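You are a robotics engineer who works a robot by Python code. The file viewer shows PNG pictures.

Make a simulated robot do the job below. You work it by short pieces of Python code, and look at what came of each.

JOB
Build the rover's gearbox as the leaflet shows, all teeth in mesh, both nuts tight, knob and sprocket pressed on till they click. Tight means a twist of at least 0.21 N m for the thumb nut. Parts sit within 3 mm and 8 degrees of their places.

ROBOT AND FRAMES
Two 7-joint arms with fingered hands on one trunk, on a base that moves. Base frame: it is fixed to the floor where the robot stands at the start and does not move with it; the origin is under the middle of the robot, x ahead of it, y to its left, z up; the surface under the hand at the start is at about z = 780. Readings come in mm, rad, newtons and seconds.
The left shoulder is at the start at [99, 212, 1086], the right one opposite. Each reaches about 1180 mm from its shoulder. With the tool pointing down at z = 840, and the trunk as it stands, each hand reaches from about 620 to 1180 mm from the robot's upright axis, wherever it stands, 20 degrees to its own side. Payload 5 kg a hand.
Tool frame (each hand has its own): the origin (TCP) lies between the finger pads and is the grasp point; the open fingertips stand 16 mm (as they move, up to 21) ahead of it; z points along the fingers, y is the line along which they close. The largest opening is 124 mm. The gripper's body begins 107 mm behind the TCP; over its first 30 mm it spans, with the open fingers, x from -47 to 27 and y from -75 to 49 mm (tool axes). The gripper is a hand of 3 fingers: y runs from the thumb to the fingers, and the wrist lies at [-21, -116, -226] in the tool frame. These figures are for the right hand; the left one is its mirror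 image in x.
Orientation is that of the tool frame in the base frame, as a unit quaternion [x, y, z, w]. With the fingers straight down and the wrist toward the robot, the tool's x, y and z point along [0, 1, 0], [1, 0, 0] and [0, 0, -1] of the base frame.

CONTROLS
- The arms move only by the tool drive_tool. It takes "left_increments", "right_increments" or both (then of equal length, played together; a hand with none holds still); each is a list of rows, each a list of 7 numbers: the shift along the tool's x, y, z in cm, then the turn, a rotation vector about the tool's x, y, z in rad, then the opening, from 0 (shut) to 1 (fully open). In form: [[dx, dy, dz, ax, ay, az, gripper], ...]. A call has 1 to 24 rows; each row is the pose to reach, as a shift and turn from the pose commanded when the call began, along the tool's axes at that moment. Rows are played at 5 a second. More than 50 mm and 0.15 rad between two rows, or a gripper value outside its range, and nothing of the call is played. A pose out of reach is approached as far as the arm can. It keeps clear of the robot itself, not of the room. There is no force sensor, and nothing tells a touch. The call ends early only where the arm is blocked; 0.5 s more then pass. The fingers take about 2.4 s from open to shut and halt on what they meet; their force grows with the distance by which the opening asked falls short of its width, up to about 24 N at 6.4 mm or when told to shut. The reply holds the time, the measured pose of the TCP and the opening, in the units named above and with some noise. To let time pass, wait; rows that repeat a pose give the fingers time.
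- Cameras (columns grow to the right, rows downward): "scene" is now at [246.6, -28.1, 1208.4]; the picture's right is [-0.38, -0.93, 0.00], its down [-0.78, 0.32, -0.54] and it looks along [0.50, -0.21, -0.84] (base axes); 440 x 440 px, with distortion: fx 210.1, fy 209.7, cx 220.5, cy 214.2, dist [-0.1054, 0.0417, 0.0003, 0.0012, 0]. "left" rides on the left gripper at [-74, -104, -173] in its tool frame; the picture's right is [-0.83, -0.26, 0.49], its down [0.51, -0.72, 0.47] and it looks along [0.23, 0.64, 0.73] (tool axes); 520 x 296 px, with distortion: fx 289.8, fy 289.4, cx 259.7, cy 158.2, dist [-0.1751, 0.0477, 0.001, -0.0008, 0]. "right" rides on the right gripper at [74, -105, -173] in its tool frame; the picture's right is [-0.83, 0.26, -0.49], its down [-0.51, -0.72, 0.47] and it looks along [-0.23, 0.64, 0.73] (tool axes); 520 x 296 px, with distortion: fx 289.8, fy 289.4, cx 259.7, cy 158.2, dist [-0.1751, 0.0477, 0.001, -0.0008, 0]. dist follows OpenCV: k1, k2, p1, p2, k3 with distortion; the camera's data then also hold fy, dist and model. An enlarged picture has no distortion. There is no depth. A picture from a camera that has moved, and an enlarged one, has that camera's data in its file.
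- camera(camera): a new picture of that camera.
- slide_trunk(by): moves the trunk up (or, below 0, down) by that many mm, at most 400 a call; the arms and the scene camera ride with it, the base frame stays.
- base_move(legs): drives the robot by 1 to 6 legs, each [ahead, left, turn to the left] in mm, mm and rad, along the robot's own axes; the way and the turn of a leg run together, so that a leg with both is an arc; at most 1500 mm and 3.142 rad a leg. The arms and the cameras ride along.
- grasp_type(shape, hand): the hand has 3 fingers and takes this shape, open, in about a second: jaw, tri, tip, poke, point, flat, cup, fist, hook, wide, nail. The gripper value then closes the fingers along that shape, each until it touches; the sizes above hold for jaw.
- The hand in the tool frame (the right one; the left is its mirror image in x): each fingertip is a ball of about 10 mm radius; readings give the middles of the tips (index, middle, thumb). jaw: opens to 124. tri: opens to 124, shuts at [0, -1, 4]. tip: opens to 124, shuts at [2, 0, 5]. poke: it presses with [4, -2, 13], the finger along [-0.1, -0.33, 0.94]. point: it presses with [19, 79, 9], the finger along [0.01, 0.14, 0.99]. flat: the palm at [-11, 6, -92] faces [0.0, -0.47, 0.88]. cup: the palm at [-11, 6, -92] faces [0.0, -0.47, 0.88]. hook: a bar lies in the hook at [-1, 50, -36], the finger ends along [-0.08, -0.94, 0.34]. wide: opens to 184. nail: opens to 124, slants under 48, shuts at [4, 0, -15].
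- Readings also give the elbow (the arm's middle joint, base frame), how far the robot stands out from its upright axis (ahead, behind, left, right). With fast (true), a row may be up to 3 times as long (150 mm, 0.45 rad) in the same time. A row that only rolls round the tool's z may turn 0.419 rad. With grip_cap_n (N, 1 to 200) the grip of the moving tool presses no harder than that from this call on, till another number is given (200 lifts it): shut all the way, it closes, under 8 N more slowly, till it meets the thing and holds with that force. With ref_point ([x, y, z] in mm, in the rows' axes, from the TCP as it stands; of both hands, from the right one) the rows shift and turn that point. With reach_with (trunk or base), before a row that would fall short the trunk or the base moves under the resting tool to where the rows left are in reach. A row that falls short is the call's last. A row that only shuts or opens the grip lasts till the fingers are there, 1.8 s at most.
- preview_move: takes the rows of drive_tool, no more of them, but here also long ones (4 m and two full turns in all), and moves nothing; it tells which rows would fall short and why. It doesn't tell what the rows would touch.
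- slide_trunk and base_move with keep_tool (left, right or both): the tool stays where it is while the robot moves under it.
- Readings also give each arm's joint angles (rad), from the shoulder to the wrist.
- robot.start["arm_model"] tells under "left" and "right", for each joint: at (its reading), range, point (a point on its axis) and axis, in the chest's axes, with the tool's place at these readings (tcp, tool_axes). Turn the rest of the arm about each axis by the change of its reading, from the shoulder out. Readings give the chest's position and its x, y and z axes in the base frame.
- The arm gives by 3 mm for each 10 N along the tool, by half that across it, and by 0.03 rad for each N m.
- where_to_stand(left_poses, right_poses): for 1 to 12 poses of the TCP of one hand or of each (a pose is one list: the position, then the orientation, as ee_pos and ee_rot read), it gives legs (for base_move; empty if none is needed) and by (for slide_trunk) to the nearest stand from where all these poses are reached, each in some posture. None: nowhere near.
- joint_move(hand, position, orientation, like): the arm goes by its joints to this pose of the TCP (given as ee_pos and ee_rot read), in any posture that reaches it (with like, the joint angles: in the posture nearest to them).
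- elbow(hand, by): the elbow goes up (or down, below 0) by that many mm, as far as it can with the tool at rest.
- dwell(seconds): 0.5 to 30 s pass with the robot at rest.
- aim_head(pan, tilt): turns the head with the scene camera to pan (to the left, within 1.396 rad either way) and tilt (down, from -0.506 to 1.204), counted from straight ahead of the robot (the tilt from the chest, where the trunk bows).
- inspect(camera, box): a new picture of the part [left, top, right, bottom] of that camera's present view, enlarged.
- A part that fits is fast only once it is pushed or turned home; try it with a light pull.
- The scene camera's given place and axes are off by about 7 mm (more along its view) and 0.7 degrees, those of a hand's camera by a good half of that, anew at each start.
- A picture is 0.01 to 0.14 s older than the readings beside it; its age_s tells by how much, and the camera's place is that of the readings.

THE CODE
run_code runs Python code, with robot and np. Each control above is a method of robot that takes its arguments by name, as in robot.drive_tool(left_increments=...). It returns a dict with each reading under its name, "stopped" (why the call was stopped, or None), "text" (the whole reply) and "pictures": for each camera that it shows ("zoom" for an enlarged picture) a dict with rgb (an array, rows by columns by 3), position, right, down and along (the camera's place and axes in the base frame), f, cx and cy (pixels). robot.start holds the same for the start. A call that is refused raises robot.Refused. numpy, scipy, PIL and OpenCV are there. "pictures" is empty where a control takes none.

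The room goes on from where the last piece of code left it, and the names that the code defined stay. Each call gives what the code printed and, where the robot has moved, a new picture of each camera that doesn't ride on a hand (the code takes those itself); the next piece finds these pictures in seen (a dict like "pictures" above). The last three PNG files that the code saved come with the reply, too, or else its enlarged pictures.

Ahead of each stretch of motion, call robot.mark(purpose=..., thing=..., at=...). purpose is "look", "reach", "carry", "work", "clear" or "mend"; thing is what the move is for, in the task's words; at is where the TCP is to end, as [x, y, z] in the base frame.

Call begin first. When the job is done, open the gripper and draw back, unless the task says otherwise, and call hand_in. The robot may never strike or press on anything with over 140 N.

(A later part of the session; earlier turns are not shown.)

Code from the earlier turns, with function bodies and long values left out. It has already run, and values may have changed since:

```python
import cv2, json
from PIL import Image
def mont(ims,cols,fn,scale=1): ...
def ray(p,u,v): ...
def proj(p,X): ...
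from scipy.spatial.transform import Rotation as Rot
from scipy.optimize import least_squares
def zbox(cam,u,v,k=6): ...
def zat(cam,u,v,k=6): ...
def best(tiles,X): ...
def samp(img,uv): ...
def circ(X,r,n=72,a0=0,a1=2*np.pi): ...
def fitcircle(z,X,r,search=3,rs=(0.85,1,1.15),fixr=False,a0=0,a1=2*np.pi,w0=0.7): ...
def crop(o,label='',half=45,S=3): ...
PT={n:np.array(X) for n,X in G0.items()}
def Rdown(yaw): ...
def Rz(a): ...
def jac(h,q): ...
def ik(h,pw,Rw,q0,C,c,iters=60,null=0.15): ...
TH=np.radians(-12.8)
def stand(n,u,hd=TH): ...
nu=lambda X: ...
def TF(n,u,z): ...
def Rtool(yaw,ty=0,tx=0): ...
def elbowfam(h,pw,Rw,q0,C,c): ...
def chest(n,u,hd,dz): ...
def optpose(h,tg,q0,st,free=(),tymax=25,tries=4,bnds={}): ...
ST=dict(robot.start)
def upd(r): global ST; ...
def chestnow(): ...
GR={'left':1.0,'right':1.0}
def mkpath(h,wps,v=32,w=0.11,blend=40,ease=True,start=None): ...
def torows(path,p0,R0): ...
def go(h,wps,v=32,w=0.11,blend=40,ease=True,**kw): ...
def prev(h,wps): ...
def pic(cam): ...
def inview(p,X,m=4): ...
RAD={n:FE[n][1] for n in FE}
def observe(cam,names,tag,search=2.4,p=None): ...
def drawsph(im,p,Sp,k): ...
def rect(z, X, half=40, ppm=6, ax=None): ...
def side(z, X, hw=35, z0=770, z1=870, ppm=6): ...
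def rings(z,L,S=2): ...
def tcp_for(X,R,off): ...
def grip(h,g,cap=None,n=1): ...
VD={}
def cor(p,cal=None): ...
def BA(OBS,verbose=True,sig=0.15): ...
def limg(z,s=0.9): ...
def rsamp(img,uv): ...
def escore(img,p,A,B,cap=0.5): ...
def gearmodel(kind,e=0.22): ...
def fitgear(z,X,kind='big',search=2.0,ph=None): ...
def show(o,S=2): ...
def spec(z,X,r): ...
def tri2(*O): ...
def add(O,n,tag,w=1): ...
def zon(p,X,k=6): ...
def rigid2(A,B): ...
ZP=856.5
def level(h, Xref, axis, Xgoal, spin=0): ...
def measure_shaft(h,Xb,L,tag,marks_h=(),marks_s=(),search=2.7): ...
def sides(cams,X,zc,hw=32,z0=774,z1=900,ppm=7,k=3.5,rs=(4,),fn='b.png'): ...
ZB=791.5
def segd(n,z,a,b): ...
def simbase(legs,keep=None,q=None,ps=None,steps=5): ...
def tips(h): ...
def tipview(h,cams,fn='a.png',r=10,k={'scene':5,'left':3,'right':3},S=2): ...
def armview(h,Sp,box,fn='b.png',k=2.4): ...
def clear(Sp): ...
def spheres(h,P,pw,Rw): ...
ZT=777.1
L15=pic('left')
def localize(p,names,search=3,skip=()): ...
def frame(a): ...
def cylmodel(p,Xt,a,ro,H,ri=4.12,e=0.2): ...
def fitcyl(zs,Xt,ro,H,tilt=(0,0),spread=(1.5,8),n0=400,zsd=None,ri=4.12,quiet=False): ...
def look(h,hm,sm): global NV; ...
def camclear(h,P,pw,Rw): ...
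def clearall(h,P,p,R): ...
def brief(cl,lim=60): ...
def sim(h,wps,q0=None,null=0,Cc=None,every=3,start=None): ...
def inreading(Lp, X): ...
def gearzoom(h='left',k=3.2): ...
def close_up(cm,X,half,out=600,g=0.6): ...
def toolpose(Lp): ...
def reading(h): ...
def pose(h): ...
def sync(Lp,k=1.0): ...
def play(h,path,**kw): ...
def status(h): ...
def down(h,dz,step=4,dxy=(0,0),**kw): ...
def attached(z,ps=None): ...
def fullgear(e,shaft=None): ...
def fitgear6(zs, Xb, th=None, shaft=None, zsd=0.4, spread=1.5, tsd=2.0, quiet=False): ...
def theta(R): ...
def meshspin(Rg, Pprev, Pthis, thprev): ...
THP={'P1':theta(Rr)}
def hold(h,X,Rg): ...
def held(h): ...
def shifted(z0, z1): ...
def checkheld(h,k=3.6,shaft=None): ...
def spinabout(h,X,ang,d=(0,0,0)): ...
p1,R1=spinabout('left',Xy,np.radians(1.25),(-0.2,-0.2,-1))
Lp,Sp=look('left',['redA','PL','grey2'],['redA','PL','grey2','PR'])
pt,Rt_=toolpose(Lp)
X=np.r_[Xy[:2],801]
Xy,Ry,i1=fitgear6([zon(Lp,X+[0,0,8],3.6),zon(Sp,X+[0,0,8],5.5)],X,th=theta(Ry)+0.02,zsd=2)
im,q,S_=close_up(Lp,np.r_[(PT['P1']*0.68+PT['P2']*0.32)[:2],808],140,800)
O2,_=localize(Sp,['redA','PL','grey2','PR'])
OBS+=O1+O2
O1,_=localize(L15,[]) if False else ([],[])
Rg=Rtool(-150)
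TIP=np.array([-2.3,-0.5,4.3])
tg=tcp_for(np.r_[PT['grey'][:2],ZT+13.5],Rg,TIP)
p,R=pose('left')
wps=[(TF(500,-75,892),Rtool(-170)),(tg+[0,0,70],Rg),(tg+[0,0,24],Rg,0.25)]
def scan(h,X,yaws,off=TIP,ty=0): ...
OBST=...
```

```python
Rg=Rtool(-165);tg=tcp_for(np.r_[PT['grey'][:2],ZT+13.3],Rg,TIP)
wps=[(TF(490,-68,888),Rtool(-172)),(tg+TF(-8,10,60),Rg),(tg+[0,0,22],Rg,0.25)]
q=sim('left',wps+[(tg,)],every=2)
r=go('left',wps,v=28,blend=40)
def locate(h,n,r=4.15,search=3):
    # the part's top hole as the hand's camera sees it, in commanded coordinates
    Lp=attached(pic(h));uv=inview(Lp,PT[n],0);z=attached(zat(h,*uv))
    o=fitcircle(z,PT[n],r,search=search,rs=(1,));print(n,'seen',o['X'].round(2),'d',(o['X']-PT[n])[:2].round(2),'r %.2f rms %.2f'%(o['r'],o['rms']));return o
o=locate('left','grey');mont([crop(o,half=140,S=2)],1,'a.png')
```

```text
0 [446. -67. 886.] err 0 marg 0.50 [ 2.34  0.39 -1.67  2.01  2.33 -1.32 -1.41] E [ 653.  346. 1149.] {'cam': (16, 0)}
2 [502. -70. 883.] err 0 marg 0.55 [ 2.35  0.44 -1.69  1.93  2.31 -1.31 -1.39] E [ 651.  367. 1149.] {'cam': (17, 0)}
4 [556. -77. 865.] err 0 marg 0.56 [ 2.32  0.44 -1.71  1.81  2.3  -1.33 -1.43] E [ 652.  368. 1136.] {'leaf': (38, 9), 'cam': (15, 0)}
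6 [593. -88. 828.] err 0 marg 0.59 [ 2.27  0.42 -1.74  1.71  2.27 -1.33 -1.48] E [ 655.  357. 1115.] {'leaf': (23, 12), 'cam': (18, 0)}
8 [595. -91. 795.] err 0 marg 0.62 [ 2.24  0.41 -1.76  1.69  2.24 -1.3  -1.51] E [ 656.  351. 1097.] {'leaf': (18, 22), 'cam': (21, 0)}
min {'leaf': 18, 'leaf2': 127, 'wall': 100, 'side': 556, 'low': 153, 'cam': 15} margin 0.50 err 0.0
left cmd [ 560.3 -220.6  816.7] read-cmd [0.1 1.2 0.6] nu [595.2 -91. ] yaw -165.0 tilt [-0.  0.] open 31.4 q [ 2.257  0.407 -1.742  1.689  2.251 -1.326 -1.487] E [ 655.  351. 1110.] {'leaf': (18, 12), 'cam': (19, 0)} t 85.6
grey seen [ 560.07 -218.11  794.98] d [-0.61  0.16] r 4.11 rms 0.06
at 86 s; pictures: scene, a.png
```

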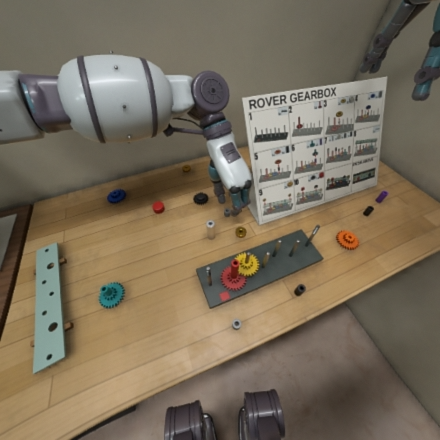

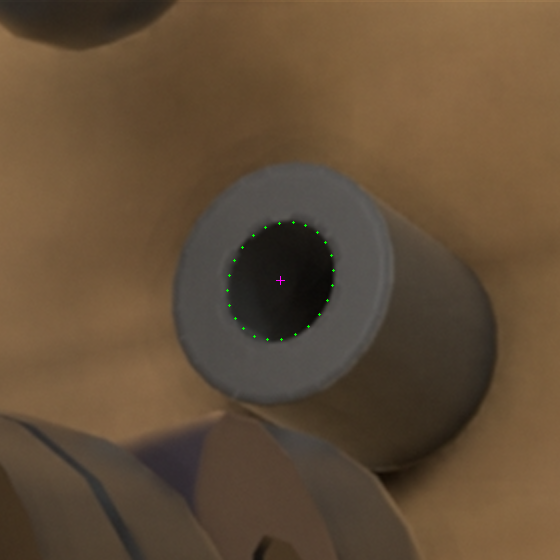

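```python
p,R=pose('left');print(ST['left_fingertips'])
z=attached(zat('left',255,205,3));im=cv2.resize(z['rgb'],None,fx=3,fy=3,interpolation=cv2.INTER_CUBIC);im=np.clip((im/255.)**0.6*255,0,255).astype(np.uint8)
drawsph(im,z,np.c_[tips('left'),[10]*3],3);Image.fromarray(im).save('a.png')
```

```text
[[-1.3, 25.1, 5.2], [12.4, -4.2, -57.0], [0.0, -27.1, 3.5]]
at 86 s; pictures: a.png
```

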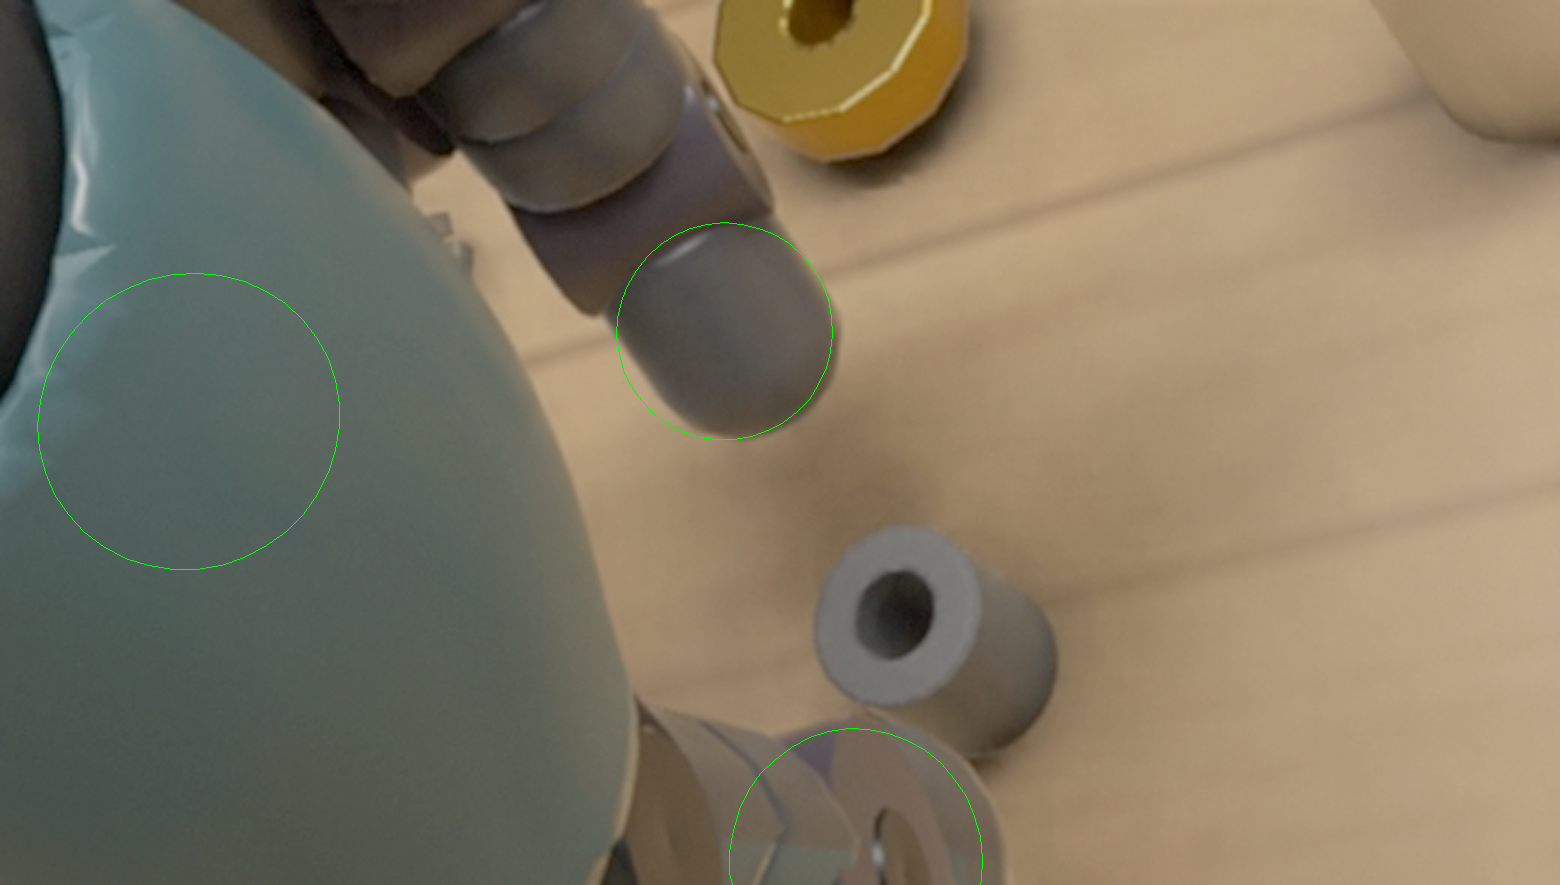

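```python
TIP=np.array([-2.0,-0.7,4.3])
tg=tcp_for(o['X'],Rg,TIP);tg[2]=796.0
go('left',[(tg+[0,0,12],),(tg,)],v=8,blend=8)
grip('left',0,cap=8,n=2);print('read-cmd',reading('left')[0]-pose('left')[0])
g0=zat('left',266,220,6)
robot.mark(purpose='carry',thing='grey spacer',at=np.r_[PT['P3'][:2],850].tolist())
down('left',-24,8)
g1=zat('left',266,220,6);mont([g0['rgb'],g1['rgb']],2,'a.png',1.5)
Xs,a,ims=fitcyl([attached(g1)],o['X']+[0,0,24],8.5,17.9,ri=4.15,spread=(1.5,4),zsd=0.3,n0=500);mont(ims,1,'b.png')
```

```text
left cmd [ 559.4 -220.1  796. ] read-cmd [0.2 1.8 1.7] nu [594.3 -90.7] yaw -165.0 tilt [0. 0.] open 31.6 q [ 2.234  0.405 -1.758  1.688  2.232 -1.307 -1.499] E [ 655.  350. 1099.] {'leaf': (18, 22), 'cam': (21, 0)} t 86.8
left open 11.7 [[-1.5, 15.7, 5.7], [12.0, -5.1, -66.0], [0.3, -14.4, 3.4]] [559.7, -218.1, 797.7] t 88.8
read-cmd [0.25408735 2.03413819 1.7       ]
cmd [ 559.4 -220.1  820. ] read-cmd [-0.8  1.4  1.3] open 11.7
top [ 557.85 -218.3   818.92] bottom [ 557.76 -219.03  801.04] tilt [0.3 2.3] score 0.577
at 90 s; pictures: scene, a.png, b.png
```

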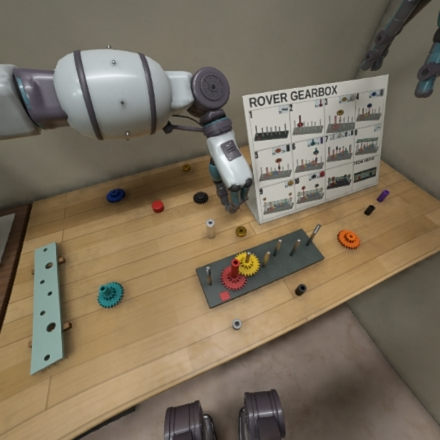

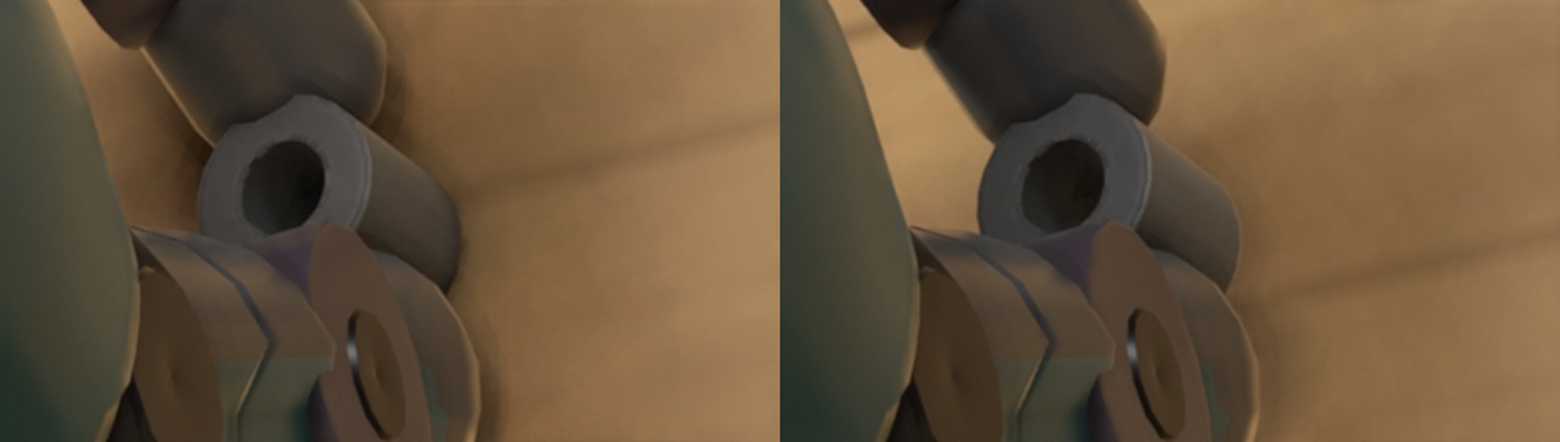

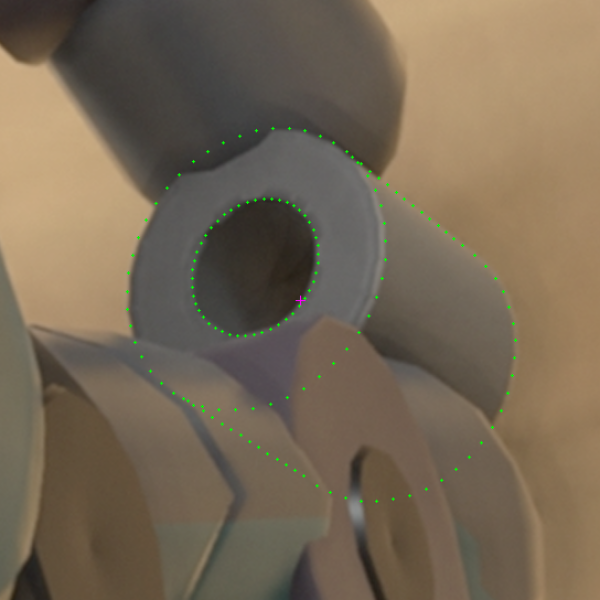

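```python
def axisR(a):
    x,y,a=frame(a);return np.stack([x,y,a],1)
def tohover(h,pin,H,yaw,gap=5,via=(),lift=25,v=28,topz=None):
    X,Rg_=held(h);p,R=pose(h);y0=np.arctan2(R[1,1],R[0,1])-TH;spin=(np.radians(yaw)-y0+np.pi)%(2*np.pi)-np.pi
    tg,Rt=level(h,X,Rg_[:,2],np.r_[PT[pin][:2],(PT[pin][2] if topz is None else topz)+gap],spin)
    return list(via)+[(tg+[0,0,lift],Rt),(tg,)]
def measurecyl(h,pin,ro,H,hm,sm,ri=4.15,use_scene=True):
    Lp,Sp=look(h,hm,sm);sync(Lp);X,Rg_=held(h);Xt=X+Rg_[:,2]*H
    k=6 if H<30 else 4.5
    zs=[zon(Lp,Xt-[0,0,H/2],k)]+([zon(Sp,Xt-[0,0,H/2])] if use_scene else [])
    Xs,a,ims=fitcyl(zs,Xt,ro,H,ri=ri,tilt=np.degrees(Rg_[:2,2]),spread=(1.2,4),n0=700,zsd=1.0 if use_scene else 0.3)
    hold(h,Xs-a*H,axisR(a));print('off pin',(Xs-a*H-PT[pin]).round(2))
    v=[rings(zon(q,PT[pin]+[0,0,5],4.5 if q is Lp else 6),[(PT[pin],1.9,(255,255,0))],2) for q in(Lp,Sp)]
    mont(ims+[cv2.resize(i[:,:],(600,int(600*i.shape[0]/i.shape[1]))) for i in v],2,'a.png',0.9);return Lp,Sp
hold('left',Xs-a*17.9,axisR(a));p,R=pose('left')
wps=tohover('left','P3',17.9,-158,via=[(p+TF(-12,6,50),),(TF(500,-85,895),)])
q=sim('left',wps+[(wps[-1][0]-[0,0,40],)],every=4)
r=go('left',wps,v=26,blend=30)
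Lp,Sp=measurecyl('left','P3',8.5,17.9,['redA','PL','grey2'],['redA','PL','grey2','PR'])
```

```text
0 [591. -89. 832.] err 0 marg 0.58 [ 2.28  0.42 -1.73  1.71  2.28 -1.33 -1.48] E [ 654.  356. 1116.] {'leaf': (22, 12), 'cam': (17, 0)}
4 [509. -85. 892.] err 0 marg 0.54 [ 2.37  0.43 -1.69  1.9   2.32 -1.26 -1.3 ] E [ 649.  365. 1155.] {'cam': (21, 0)}
8 [ 421. -101.  874.] err 0 marg 0.45 [ 2.4   0.37 -1.74  2.06  2.26 -1.05 -1.04] E [ 649.  337. 1169.] {'cam': (45, 0)}
10 [ 421. -101.  840.] err 0 marg 0.46 [ 2.36  0.37 -1.78  2.06  2.22 -1.02 -1.05] E [ 652.  333. 1152.] {'cam': (47, 0)}
min {'leaf': 22, 'leaf2': 133, 'wall': 103, 'side': 545, 'low': 189, 'cam': 15} margin 0.45 err 0.0
left cmd [ 388.6 -191.8  880.4] read-cmd [-0.7 -0.7  0.7] nu [ 421.5 -101. ] yaw -158.0 tilt [-2.31 -0.39] open 11.7 q [ 2.405  0.372 -1.735  2.058  2.265 -1.054 -1.03 ] E [ 649.  337. 1176.] {'cam': (46, 0)} t 92.7
l28 delta [ 0.38  0.61 -0.89  0.21  1.93  1.23] {'redA': 0.23, 'PL': 0.34, 'grey2': 0.07}
s28 delta [ 0.05  0.08  0.56 -0.14  0.01  0.65] {'redA': 0.2, 'PL': 0.16, 'grey2': 0.22, 'PR': 0.99}
sync [-0.33 -0.41 -0.54] [ 0.33 -0.45 -0.05]
top [ 386.48 -190.66  878.88] bottom [ 386.89 -190.25  860.99] tilt [-1.3 -1.3] score 0.538
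off pin [ 0.09 -0.08  4.49]
at 93 s; pictures: scene, c.png, a.png
```

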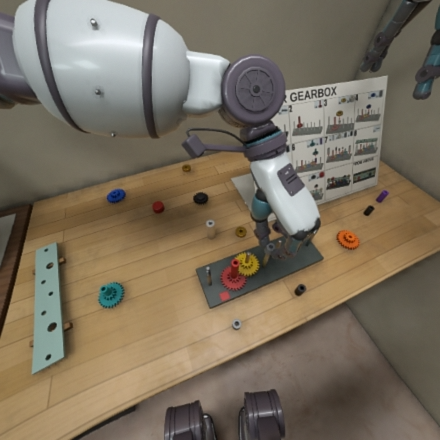

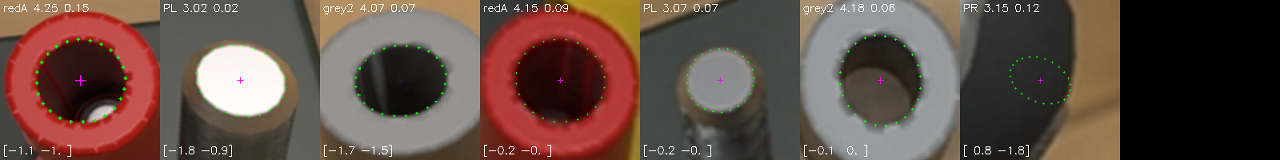

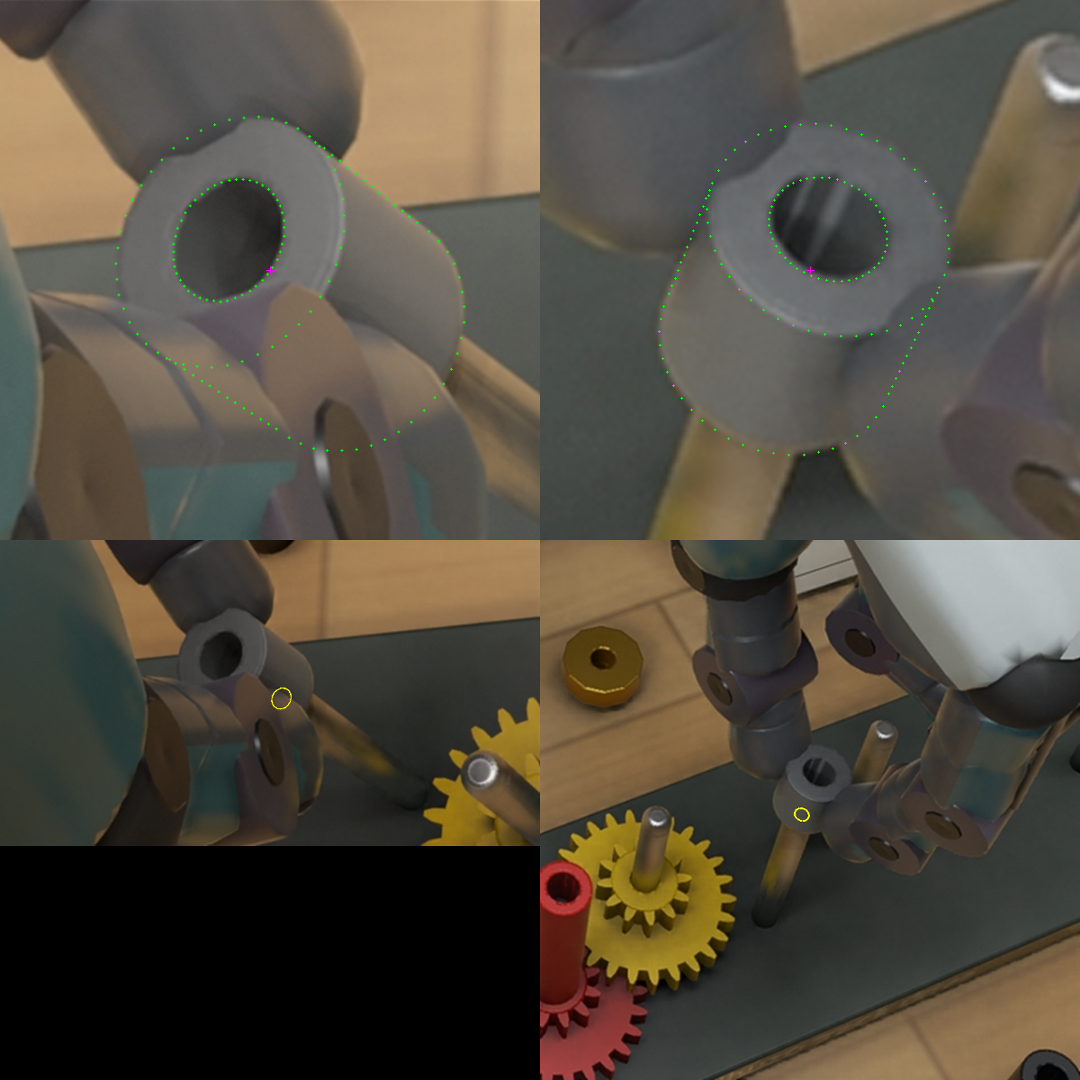

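```python
def contrast(o):
    p=cor(o['z']);img=limg(o['z']);d=np.linalg.norm(rsamp(img,proj(p,circ(o['X'],o['r']-0.45,60)))-rsamp(img,proj(p,circ(o['X'],o['r']+0.45,60))),axis=1);return np.percentile(d,30)
def localize(p,names,search=3,keep=True):
    tag=p['tag'];VD[tag]=np.zeros(6);sce=tag[0]=='s'
    O,ims=observe(p['cam'],names,tag,search=1.2 if sce else search,p=p)
    bad=[o['n'] for o in O if contrast(o)<0.07 or abs(o['r']-RAD[o['n']])>0.3 or o['rms']>0.2 or (sce and np.linalg.norm(o['X']-PT[o['n']])>0.8)]
    O=[o for o in O if o['n'] not in bad]
    if not O: print(tag,'no landmark',bad);return O,ims
    sc=np.array([1,1,1,500,500,500.]);sv=np.array([.2,.2,.2,.2,.2,.2] if sce else [.6,.6,.6,1,1,1])
    def res(x):
        VD[tag]=x/sc;out=[]
        for o in O:
            oo,d=ray(cor(o['z']),o['u'],o['v']);Y=PT[o['n']]-oo;out.append((Y-d*(Y@d))*o.get('w',1)/0.15)
        return np.r_[np.concatenate(out),x/sv]
    f=least_squares(res,np.zeros(6),loss='soft_l1',f_scale=1.5);r=res(f.x)
    print(tag,'delta',f.x.round(2),{o['n']:round(float(np.linalg.norm(r[3*i:3*i+3])*.15),2) for i,o in enumerate(O)},'dropped',bad)
    return O,ims
localize(Sp,['redA','PL','grey2','PR'])
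def insert(h,pin,depth,first=8,step=7):
    X,Rg_=held(h);tg,Rt=level(h,X,Rg_[:,2],np.r_[PT[pin][:2],min(X[2],PT[pin][2]+2.5)])
    z0=min(X[2],PT[pin][2]+2.5)-PT[pin][2];ds=[0,0.01]+list(np.arange(2.5,z0+first,2.5))
    while ds[-1]<z0+depth-0.01: ds.append(min(ds[-1]+step,z0+depth))
    r=play(h,[(tg-[0,0,d],Rt,GR[h]) for d in ds[1:]]);print('read-cmd',(reading(h)[0]-pose(h)[0]).round(1),'open',ST[h+'_opening'])
g0=zat('left',266,220,6)
insert('left','P3',30)
g1=zat('left',266,220,6);Sp=pic('scene');mont([g0['rgb'],g1['rgb'],zon(Sp,PT['P3']-[0,0,20])['rgb']],2,'a.png',1.5)
```

```text
s28 delta [-0.06 -0.06  0.01  0.05 -0.04 -0.01] {'redA': 0.03, 'PL': 0.04, 'grey2': 0.04} dropped ['PR']
read-cmd [ 0.3 -0.4  1.9] open 11.7
at 95 s; pictures: scene, a.png
```

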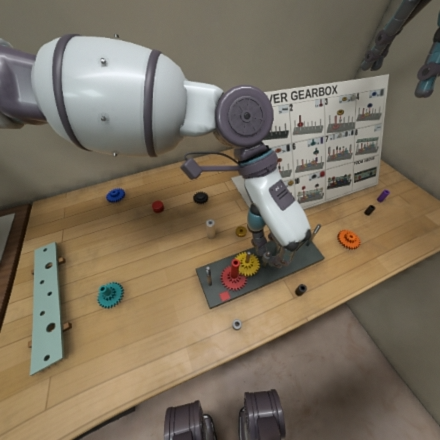

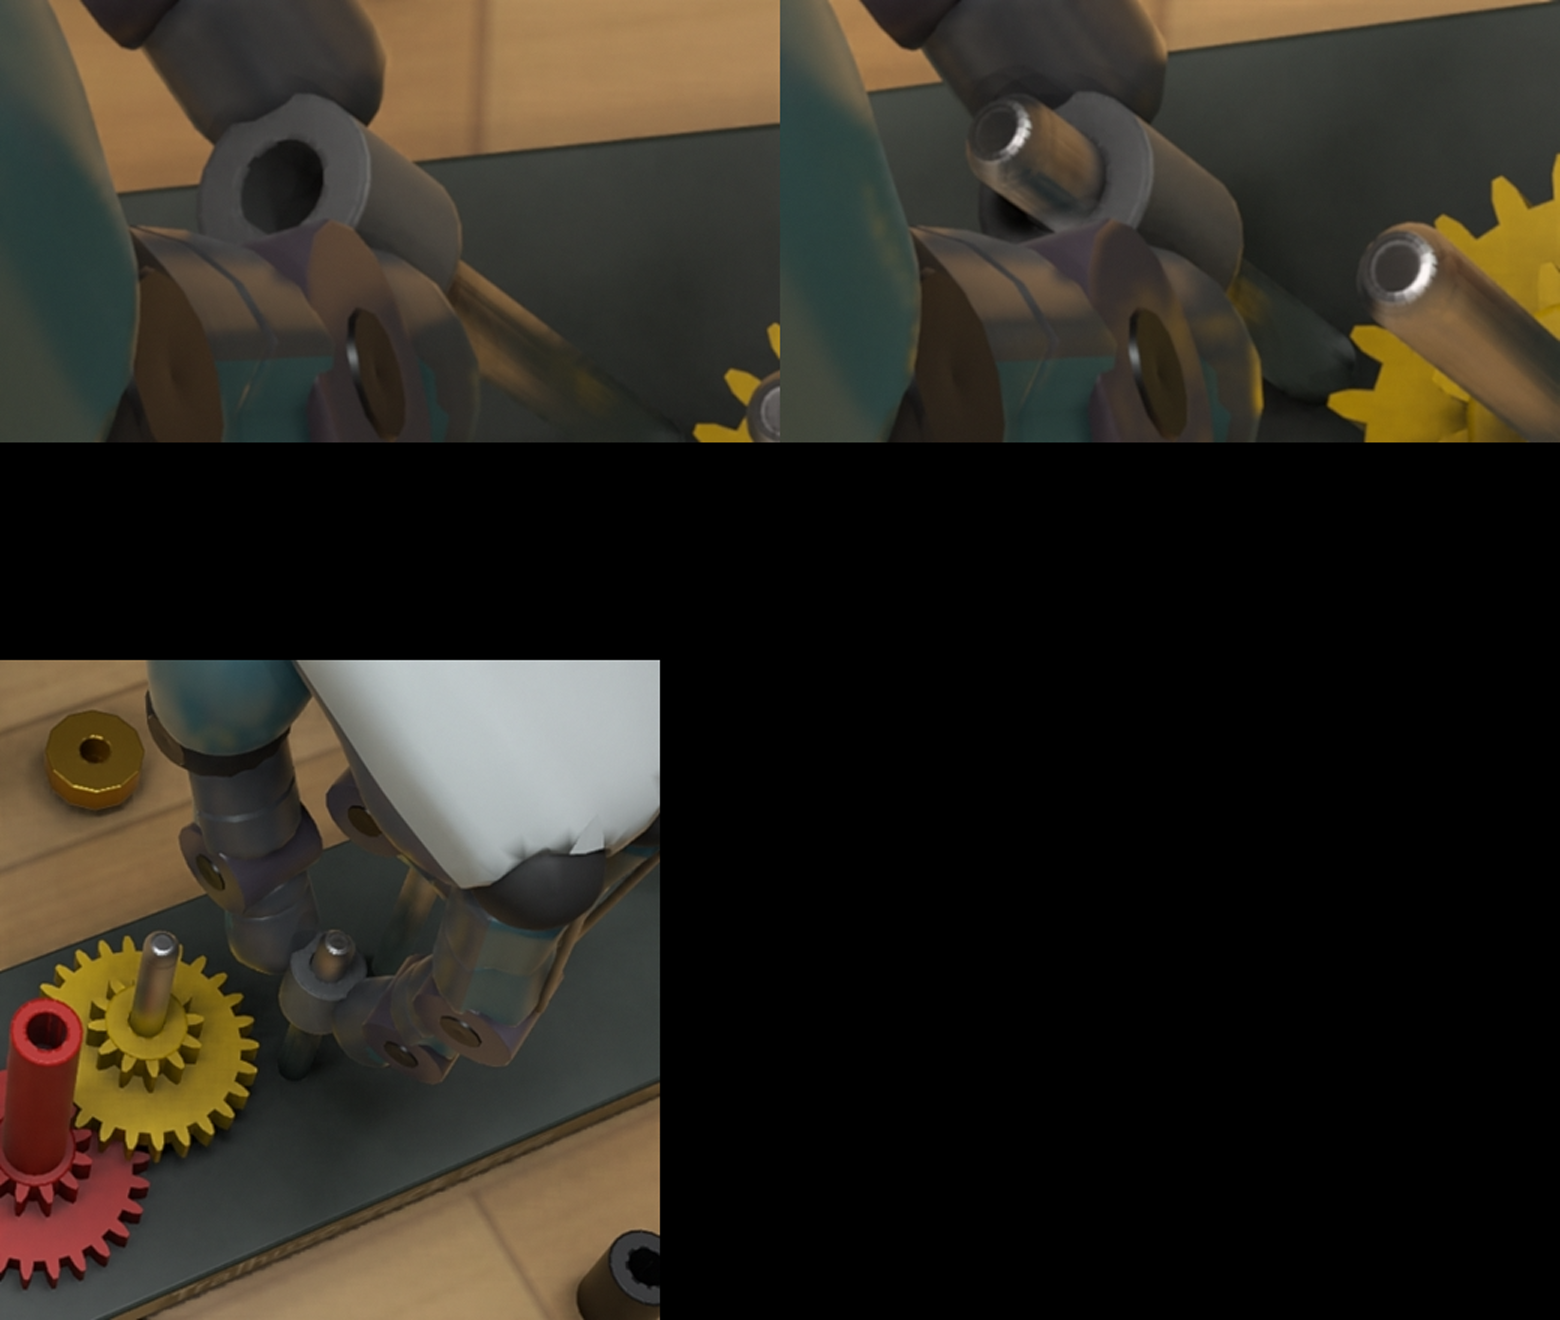

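```python
robot.mark(purpose='clear',thing='grey spacer',at=(pose('left')[0]+[0,0,45]).tolist())
grip('left',0.22,cap=200)
Sp=pic('scene');Sp['tag']='s29'
Xb_,Rb_,i1=fitgear6([zon(Sp,PT['blue'])],np.r_[PT['blue'][:2],ZT],spread=0.7,tsd=0.3,zsd=0.2)
mont(i1+[zon(Sp,PT['P3']-[0,0,40])['rgb']],2,'a.png')
g=(np.degrees(theta(Rb_)-TH)+15)%30;print('gap yaws',[round(g-30*k,1) for k in range(1,7)])
scan('left',np.r_[PT['blue'][:2],797],[round(g-30*k,1) for k in range(2,5)])
```

```text
left open 26.8 [[-1.6, 22.6, 4.7], [12.2, -4.7, -58.6], [0.0, -23.8, 4.3]] [388.9, -192.1, 847.5] t 96.4
bottom [805.67  12.12 777.11] tilt [-0.01 -0.03] theta 11.24 score 0.52
gap yaws [np.float64(-21.0), np.float64(-51.0), np.float64(-81.0), np.float64(-111.0), np.float64(-141.0), np.float64(-171.0)]
-51.0 err 0 marg 0.29 {'wall': (22, 19)} {}
-81.0 err 0 marg 0.51 {'leaf2': (38, 7), 'wall': (25, 9)} {}
-111.0 err 0 marg 0.62 {'leaf2': (15, 6), 'wall': (-33, 9), 'cam': (40, 0)} {}
at 96 s; pictures: scene, a.png
```

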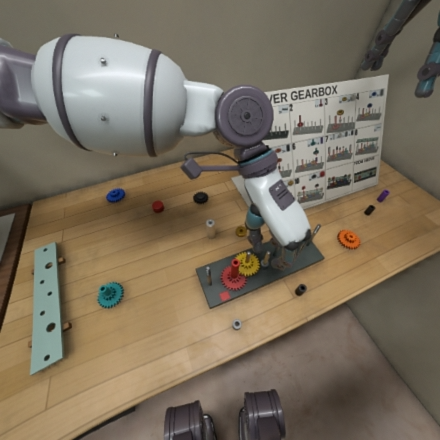

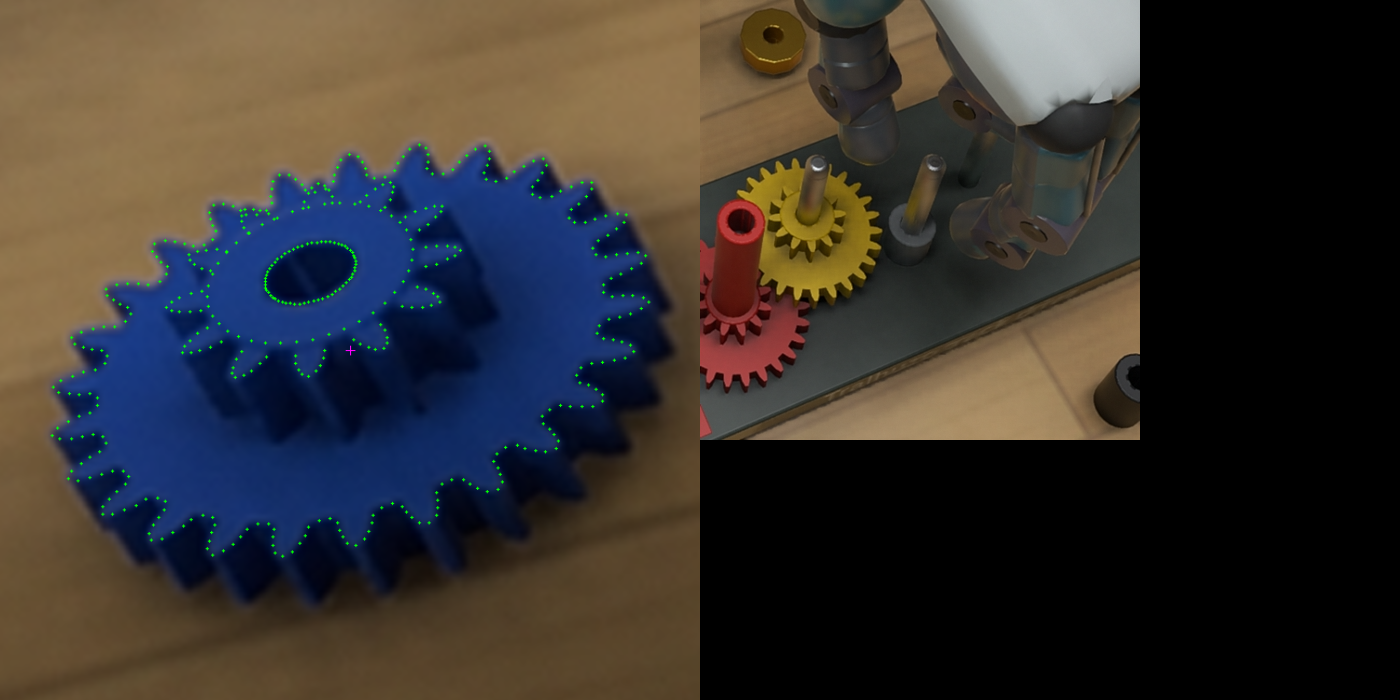

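```python
Rg=Rtool(-84.5);GOFF=np.array([-2.4,-0.8,24.3])
tg=tcp_for(np.r_[PT['blue'][:2],ZT],Rg,GOFF);p,R=pose('left')
robot.mark(purpose='reach',thing='blue gear',at=tg.tolist())
wps=[(p+[0,0,50],),(TF(560,20,905),Rtool(-128),0.29),(TF(715,150,880),Rtool(-88)),(tg+[0,0,42],Rg),(tg+[0,0,20],Rg)]
q=sim('left',wps+[(tg,)],every=3)
```

```text
0 [ 421. -101.  859.] err 0 marg 0.45 [ 2.38  0.38 -1.76  2.06  2.25 -1.02 -1.06] E [ 651.  340. 1159.] {'cam': (47, 0)}
3 [467. -61. 899.] err 0 marg 0.42 [ 2.44  0.54 -1.74  2.1   2.28 -1.02 -1.  ] E [ 636.  414. 1181.] {'cam': (47, 0)}
6 [534.  -2. 903.] err 0 marg 0.40 [ 2.48  0.73 -1.79  2.11  2.24 -0.99 -0.92] E [ 605.  505. 1182.] {'cam': (50, 0)}
9 [602.  55. 898.] err 0 marg 0.42 [ 2.51  0.9  -1.86  2.09  2.17 -0.95 -0.81] E [ 567.  576. 1175.] {'cam': (55, 0)}
12 [671. 113. 887.] err 0 marg 0.42 [ 2.54  1.03 -1.92  2.05  2.08 -0.89 -0.66] E [ 531.  625. 1166.] {'cam': (57, 0)}
15 [740. 164. 867.] err 0 marg 0.43 [ 2.53  1.09 -1.97  1.95  2.03 -0.86 -0.6 ] E [ 513.  647. 1154.] {'wall': (59, 9), 'cam': (57, 0)}
18 [786. 190. 812.] err 0 marg 0.52 [ 2.44  1.08 -1.98  1.83  2.05 -0.81 -0.71] E [ 521.  642. 1132.] {'leaf2': (37, 7), 'wall': (18, 9), 'cam': (57, 0)}
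19 [786. 190. 801.] err 0 marg 0.54 [ 2.43  1.08 -1.99  1.82  2.04 -0.8  -0.72] E [ 523.  641. 1129.] {'leaf2': (34, 7), 'wall': (18, 9), 'cam': (57, 0)}
min {'leaf': 103, 'leaf2': 34, 'wall': 18, 'side': 546, 'low': 159, 'cam': 45} margin 0.40 err 0.0
at 96 s; pictures: none, as the robot has not moved
```

```python
r=go('left',wps,v=32,w=0.11,blend=60)
def locategear(h,n,th,shaft=None):
    Lp=attached(pic(h));X=np.r_[PT[n][:2],ZT];uv=inview(Lp,X+[0,0,10],0);z=attached(zat(h,*uv,3.4))
    X1,R1,ims=fitgear6([z],X,th=th,shaft=shaft,spread=2.5,tsd=0.5,zsd=0.2);print('d',(X1-X).round(2));mont(ims,1,'a.png');return X1,R1
Xg,Rg_=locategear('left','blue',theta(Rb_))
```

```text
left cmd [808.4  11.  821.4] read-cmd [-1.   2.1 -1.5] nu [785.9 189.8] yaw -84.5 tilt [0. 0.] open 34.5 q [ 2.435  1.091 -1.957  1.831  2.046 -0.827 -0.705] E [ 517.  646. 1131.] {'leaf2': (39, 7), 'wall': (20, 9), 'cam': (56, 0)} t 100.7
bottom [806.5    9.31 777.25] tilt [-0.62  0.42] theta 11.03 score 0.633
d [ 0.4  -2.78  0.15]
at 101 s; pictures: scene, a.png
```

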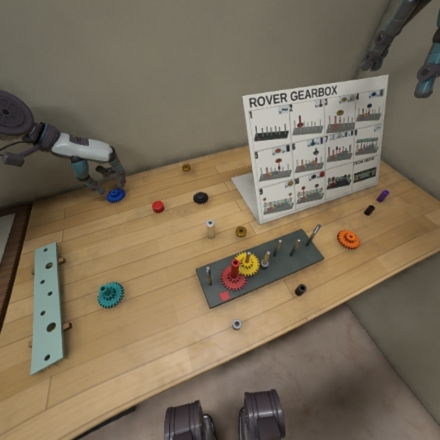

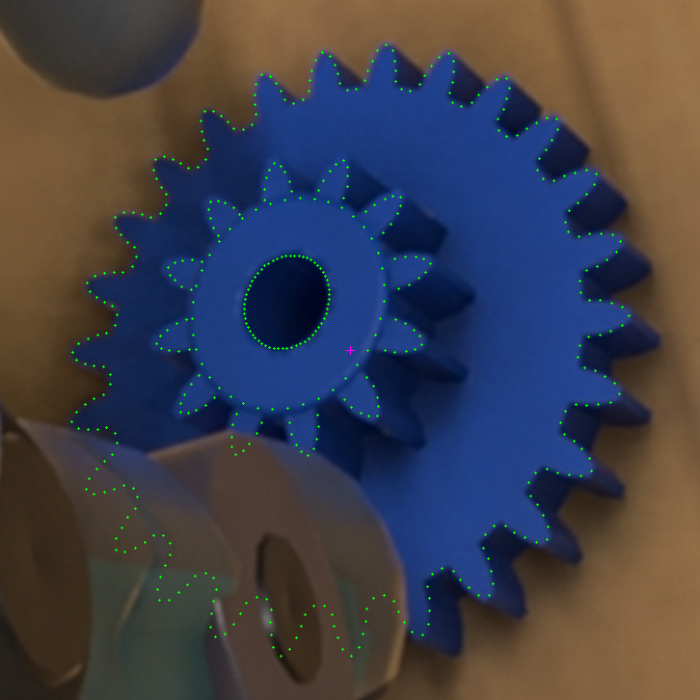

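```python
Lp,Sp=look('left',['blue','pillar','nut2','redA','PL','grey2','teal','nut1'],[])
sync(Lp)
Xg,Rg_=locategear('left','blue',theta(Rb_))
```

```text
l29 delta [-0.42  0.13 -0.02 -0.16 -0.52  0.12] {'blue': 0.03} dropped ['nut1']
sync [ 0.2   1.94 -1.69] [-0.32  0.18  0.21]
bottom [806.12  11.97 777.16] tilt [-0.42  0.25] theta 11.33 score 0.648
d [ 0.02 -0.13  0.06]
at 101 s; pictures: c.png, a.png
```

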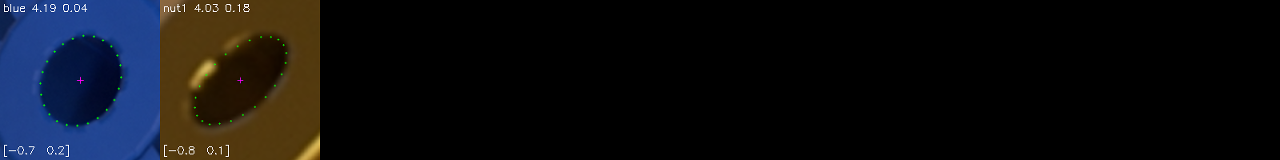

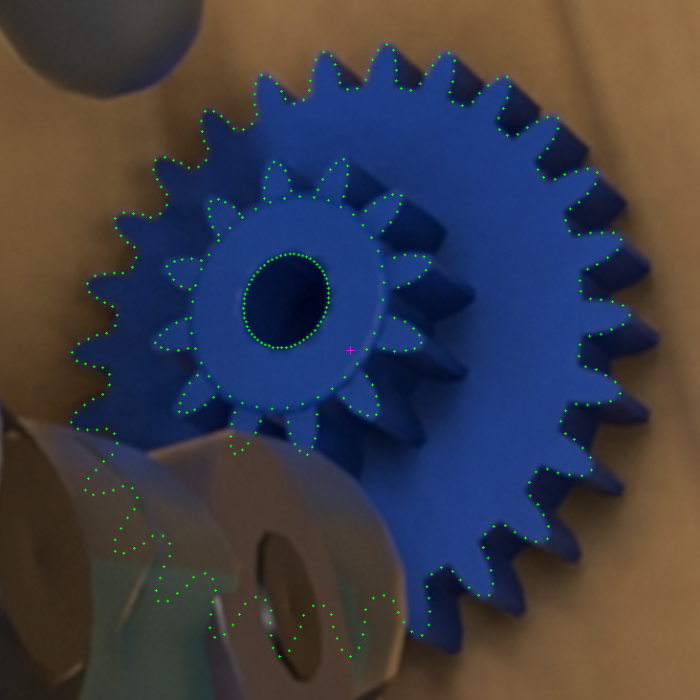

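```python
GOFF=np.array([-2.4,-0.8,24.1])
def grabgear(h,Xg,Rg_,Rg,off=GOFF,shaft=None):
    tg=tcp_for(Xg,Rg,off);tg[2]=ZT+off[2]
    go(h,[(tg+[0,0,11],Rg),(tg,)],v=7,blend=8)
    grip(h,0,cap=8,n=3);print('read-cmd',(reading(h)[0]-pose(h)[0]).round(1))
    g0=gearzoom(h,3.6);hold(h,Xg,Rg_)
    down(h,-7,3.5)
    g1=gearzoom(h,3.6);X,R_=held(h)
    X1,R1,i1=fitgear6([attached(g1)],X,th=theta(R_),shaft=shaft,spread=2,zsd=0.3);print('slip',(X1-X).round(2));hold(h,X1,R1)
    mont([g0['rgb'],g1['rgb']],2,'a.png',1.5);mont(i1,1,'b.png')
grabgear('left',Xg,Rg_,Rg)
```

```text
left cmd [808.4  10.9 801.2] read-cmd [-1.7  0.3  0.5] nu [785.9 189.7] yaw -84.5 tilt [0. 0.] open 34.5 q [ 2.414  1.077 -1.976  1.827  2.026 -0.796 -0.707] E [ 522.  642. 1128.] {'leaf2': (34, 7), 'wall': (20, 9), 'cam': (56, 0)} t 101.9
left open 27.5 [[-2.1, 22.7, 5.6], [11.6, -3.7, -61.5], [-0.3, -27.5, 3.6]] [806.6, 11.3, 801.9] t 103.1
read-cmd [-1.8  0.4  0.7]
cmd [808.4  10.9 808.2] read-cmd [-0.8  0.3  0.5] open 27.4
bottom [806.15  14.16 784.23] tilt [-1.11  0.25] theta 10.18 score 0.597
slip [0.03 2.19 0.08]
at 104 s; pictures: scene, a.png, b.png
```

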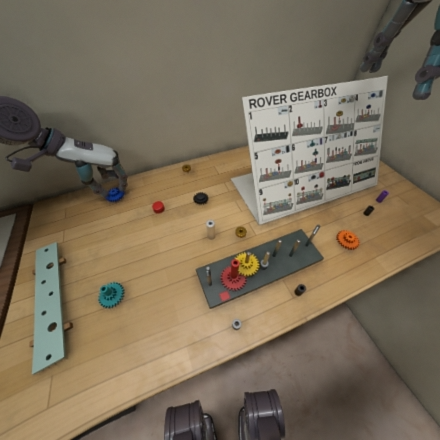

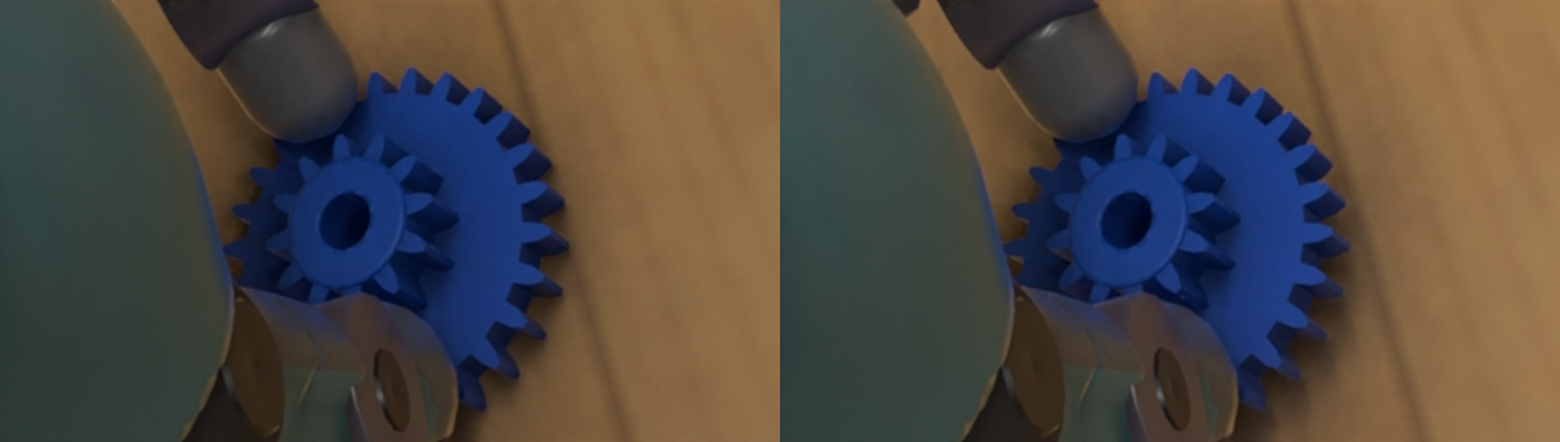

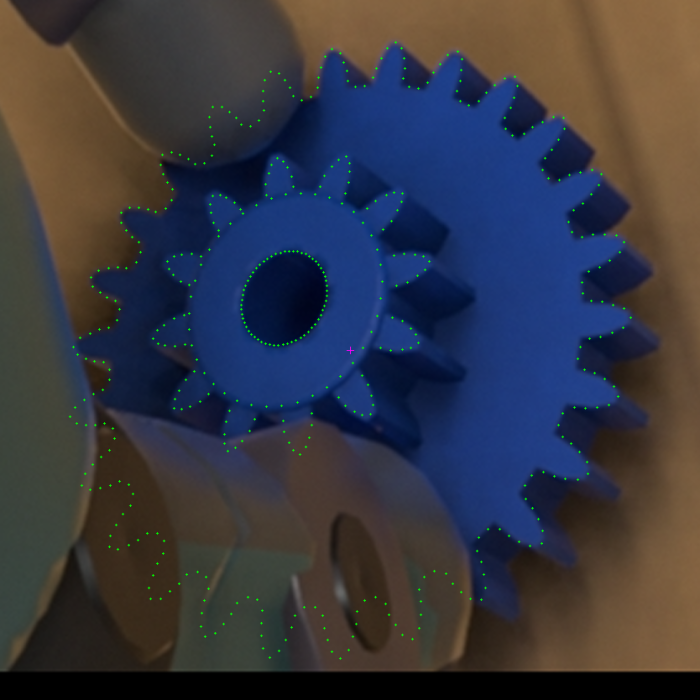

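```python
SEAT=dict(P1=ZB,P2=ZB+9,P3=ZB+18,P4=ZB+27,P5=ZB+36)
def phase(pin,Sp=None):
    Sp=Sp or pic('scene');X=np.r_[PT[pin][:2],SEAT[pin]]
    X1,R1,i=fitgear6([zon(Sp,X+[0,0,10])],X,th=THP.get(pin),shaft={'P1':78.1,'P5':42}.get(pin),spread=0.6,tsd=0.3,zsd=0.3);THP[pin]=theta(R1);return X1,i
def gearway(h,prev,pin,yaw,via,gap=5,lift=28):
    X,Rg_=held(h);p,R=pose(h);y0=np.arctan2(R[1,1],R[0,1])-TH;sp=meshspin(Rg_,prev,pin,THP[prev]);per=2*np.pi/26
    want=(np.radians(yaw)-y0+np.pi)%(2*np.pi)-np.pi;spin=sp+round((want-sp)/per)*per
    tg,Rt=level(h,X,Rg_[:,2],np.r_[PT[pin][:2],ZP+gap],spin);print('yaw',np.degrees(y0+spin).round(1))
    rv=Rot.from_matrix(Rt@R.T).as_rotvec()
    return [(v,Rot.from_rotvec(rv*f).as_matrix()@R) for v,f in via]+[(tg+[0,0,lift],Rt),(tg,)]
X1,i=phase('P2');mont(i,1,'b.png',0.8)
p,R=pose('left')
wps=gearway('left','P2','P3',-165,[(p+TF(-6,0,40),0),(TF(715,150,885),0.05),(TF(560,15,915),0.55)])
q=sim('left',wps+[(wps[-1][0]-[0,0,52],)],every=6)
robot.mark(purpose='carry',thing='blue gear',at=(wps[-1][0]-[0,0,52]).tolist())
r=go('left',wps,v=28,w=0.1,blend=50)
def measuregear(h,prev,pin,hm,sm,shaft=None):
    Lp,Sp=look(h,hm,sm);sync(Lp);X,Rg_=held(h)
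    X1,R1,i1=fitgear6([zon(Lp,X+[0,0,10],3.5),zon(Sp,X+[0,0,10],5.5)],X,th=theta(Rg_),zsd=1.2,shaft=shaft);hold(h,X1,R1)
    print('moved in hand',(X1-X).round(2),'off pin',(X1-PT[pin]).round(2),'phase err',np.degrees(meshspin(R1,prev,pin,THP[prev])).round(2));mont(i1,2,'a.png',0.85);return Lp,Sp
Lp,Sp=measuregear('left','P2','P3',['redA','PL','grey2'],['redA','PL','grey2','PR'])
```

```text
bottom [ 408.86 -157.94  800.5 ] tilt [-0.24  0.5 ] theta -31.23 score 0.69
yaw -158.8
0 [784. 190. 822.] err 0 marg 0.53 [ 2.44  1.08 -1.96  1.83  2.04 -0.83 -0.7 ] E [ 519.  644. 1134.] {'leaf2': (41, 7), 'wall': (20, 9), 'cam': (57, 0)}
6 [654.  97. 897.] err 0 marg 0.44 [ 2.53  1.   -1.89  2.06  2.1  -0.91 -0.67] E [ 540.  614. 1170.] {'cam': (57, 0)}
12 [512. -25. 914.] err 0 marg 0.40 [ 2.48  0.67 -1.76  2.11  2.25 -1.   -0.9 ] E [ 616.  476. 1189.] {'cam': (50, 0)}
18 [ 418. -104.  845.] err 0 marg 0.45 [ 2.36  0.37 -1.77  2.06  2.21 -1.01 -1.06] E [ 652.  333. 1153.] {'cam': (47, 0)}
19 [ 418. -104.  833.] err 0 marg 0.45 [ 2.35  0.36 -1.78  2.06  2.19 -1.   -1.06] E [ 653.  332. 1147.] {'cam': (48, 0)}
min {'leaf': 96, 'leaf2': 41, 'wall': 20, 'side': 544, 'low': 173, 'cam': 44} margin 0.40 err 0.0
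left cmd [ 384.3 -193.7  885.4] read-cmd [-1.  -1.1  0.2] nu [ 417.6 -103.8] yaw -158.8 tilt [-1.14 -0.1 ] open 27.4 q [ 2.41   0.372 -1.723  2.063  2.278 -1.045 -1.049] E [ 649.  336. 1175.] {'cam': (46, 0)} t 108.5
l30 delta [ 0.   -0.17  0.93  0.39  0.27  1.09] {'redA': 0.28, 'PL': 0.25, 'grey2': 0.07} dropped []
s30 delta [-0.03 -0.02  0.07  0.05 -0.03  0.02] {'redA': 0.04, 'PL': 0.1, 'grey2': 0.14} dropped ['PR']
sync [-0.32 -1.2   0.85] [-0.    0.11 -0.1 ]
bottom [ 385.81 -191.74  861.12] tilt [0.1  1.56] theta -64.18 score 0.567
moved in hand [-0.64 -0.36 -1.22] off pin [-0.99 -1.56  4.62] phase err 0.06
at 109 s; pictures: scene, b.png, c.png, a.png
```

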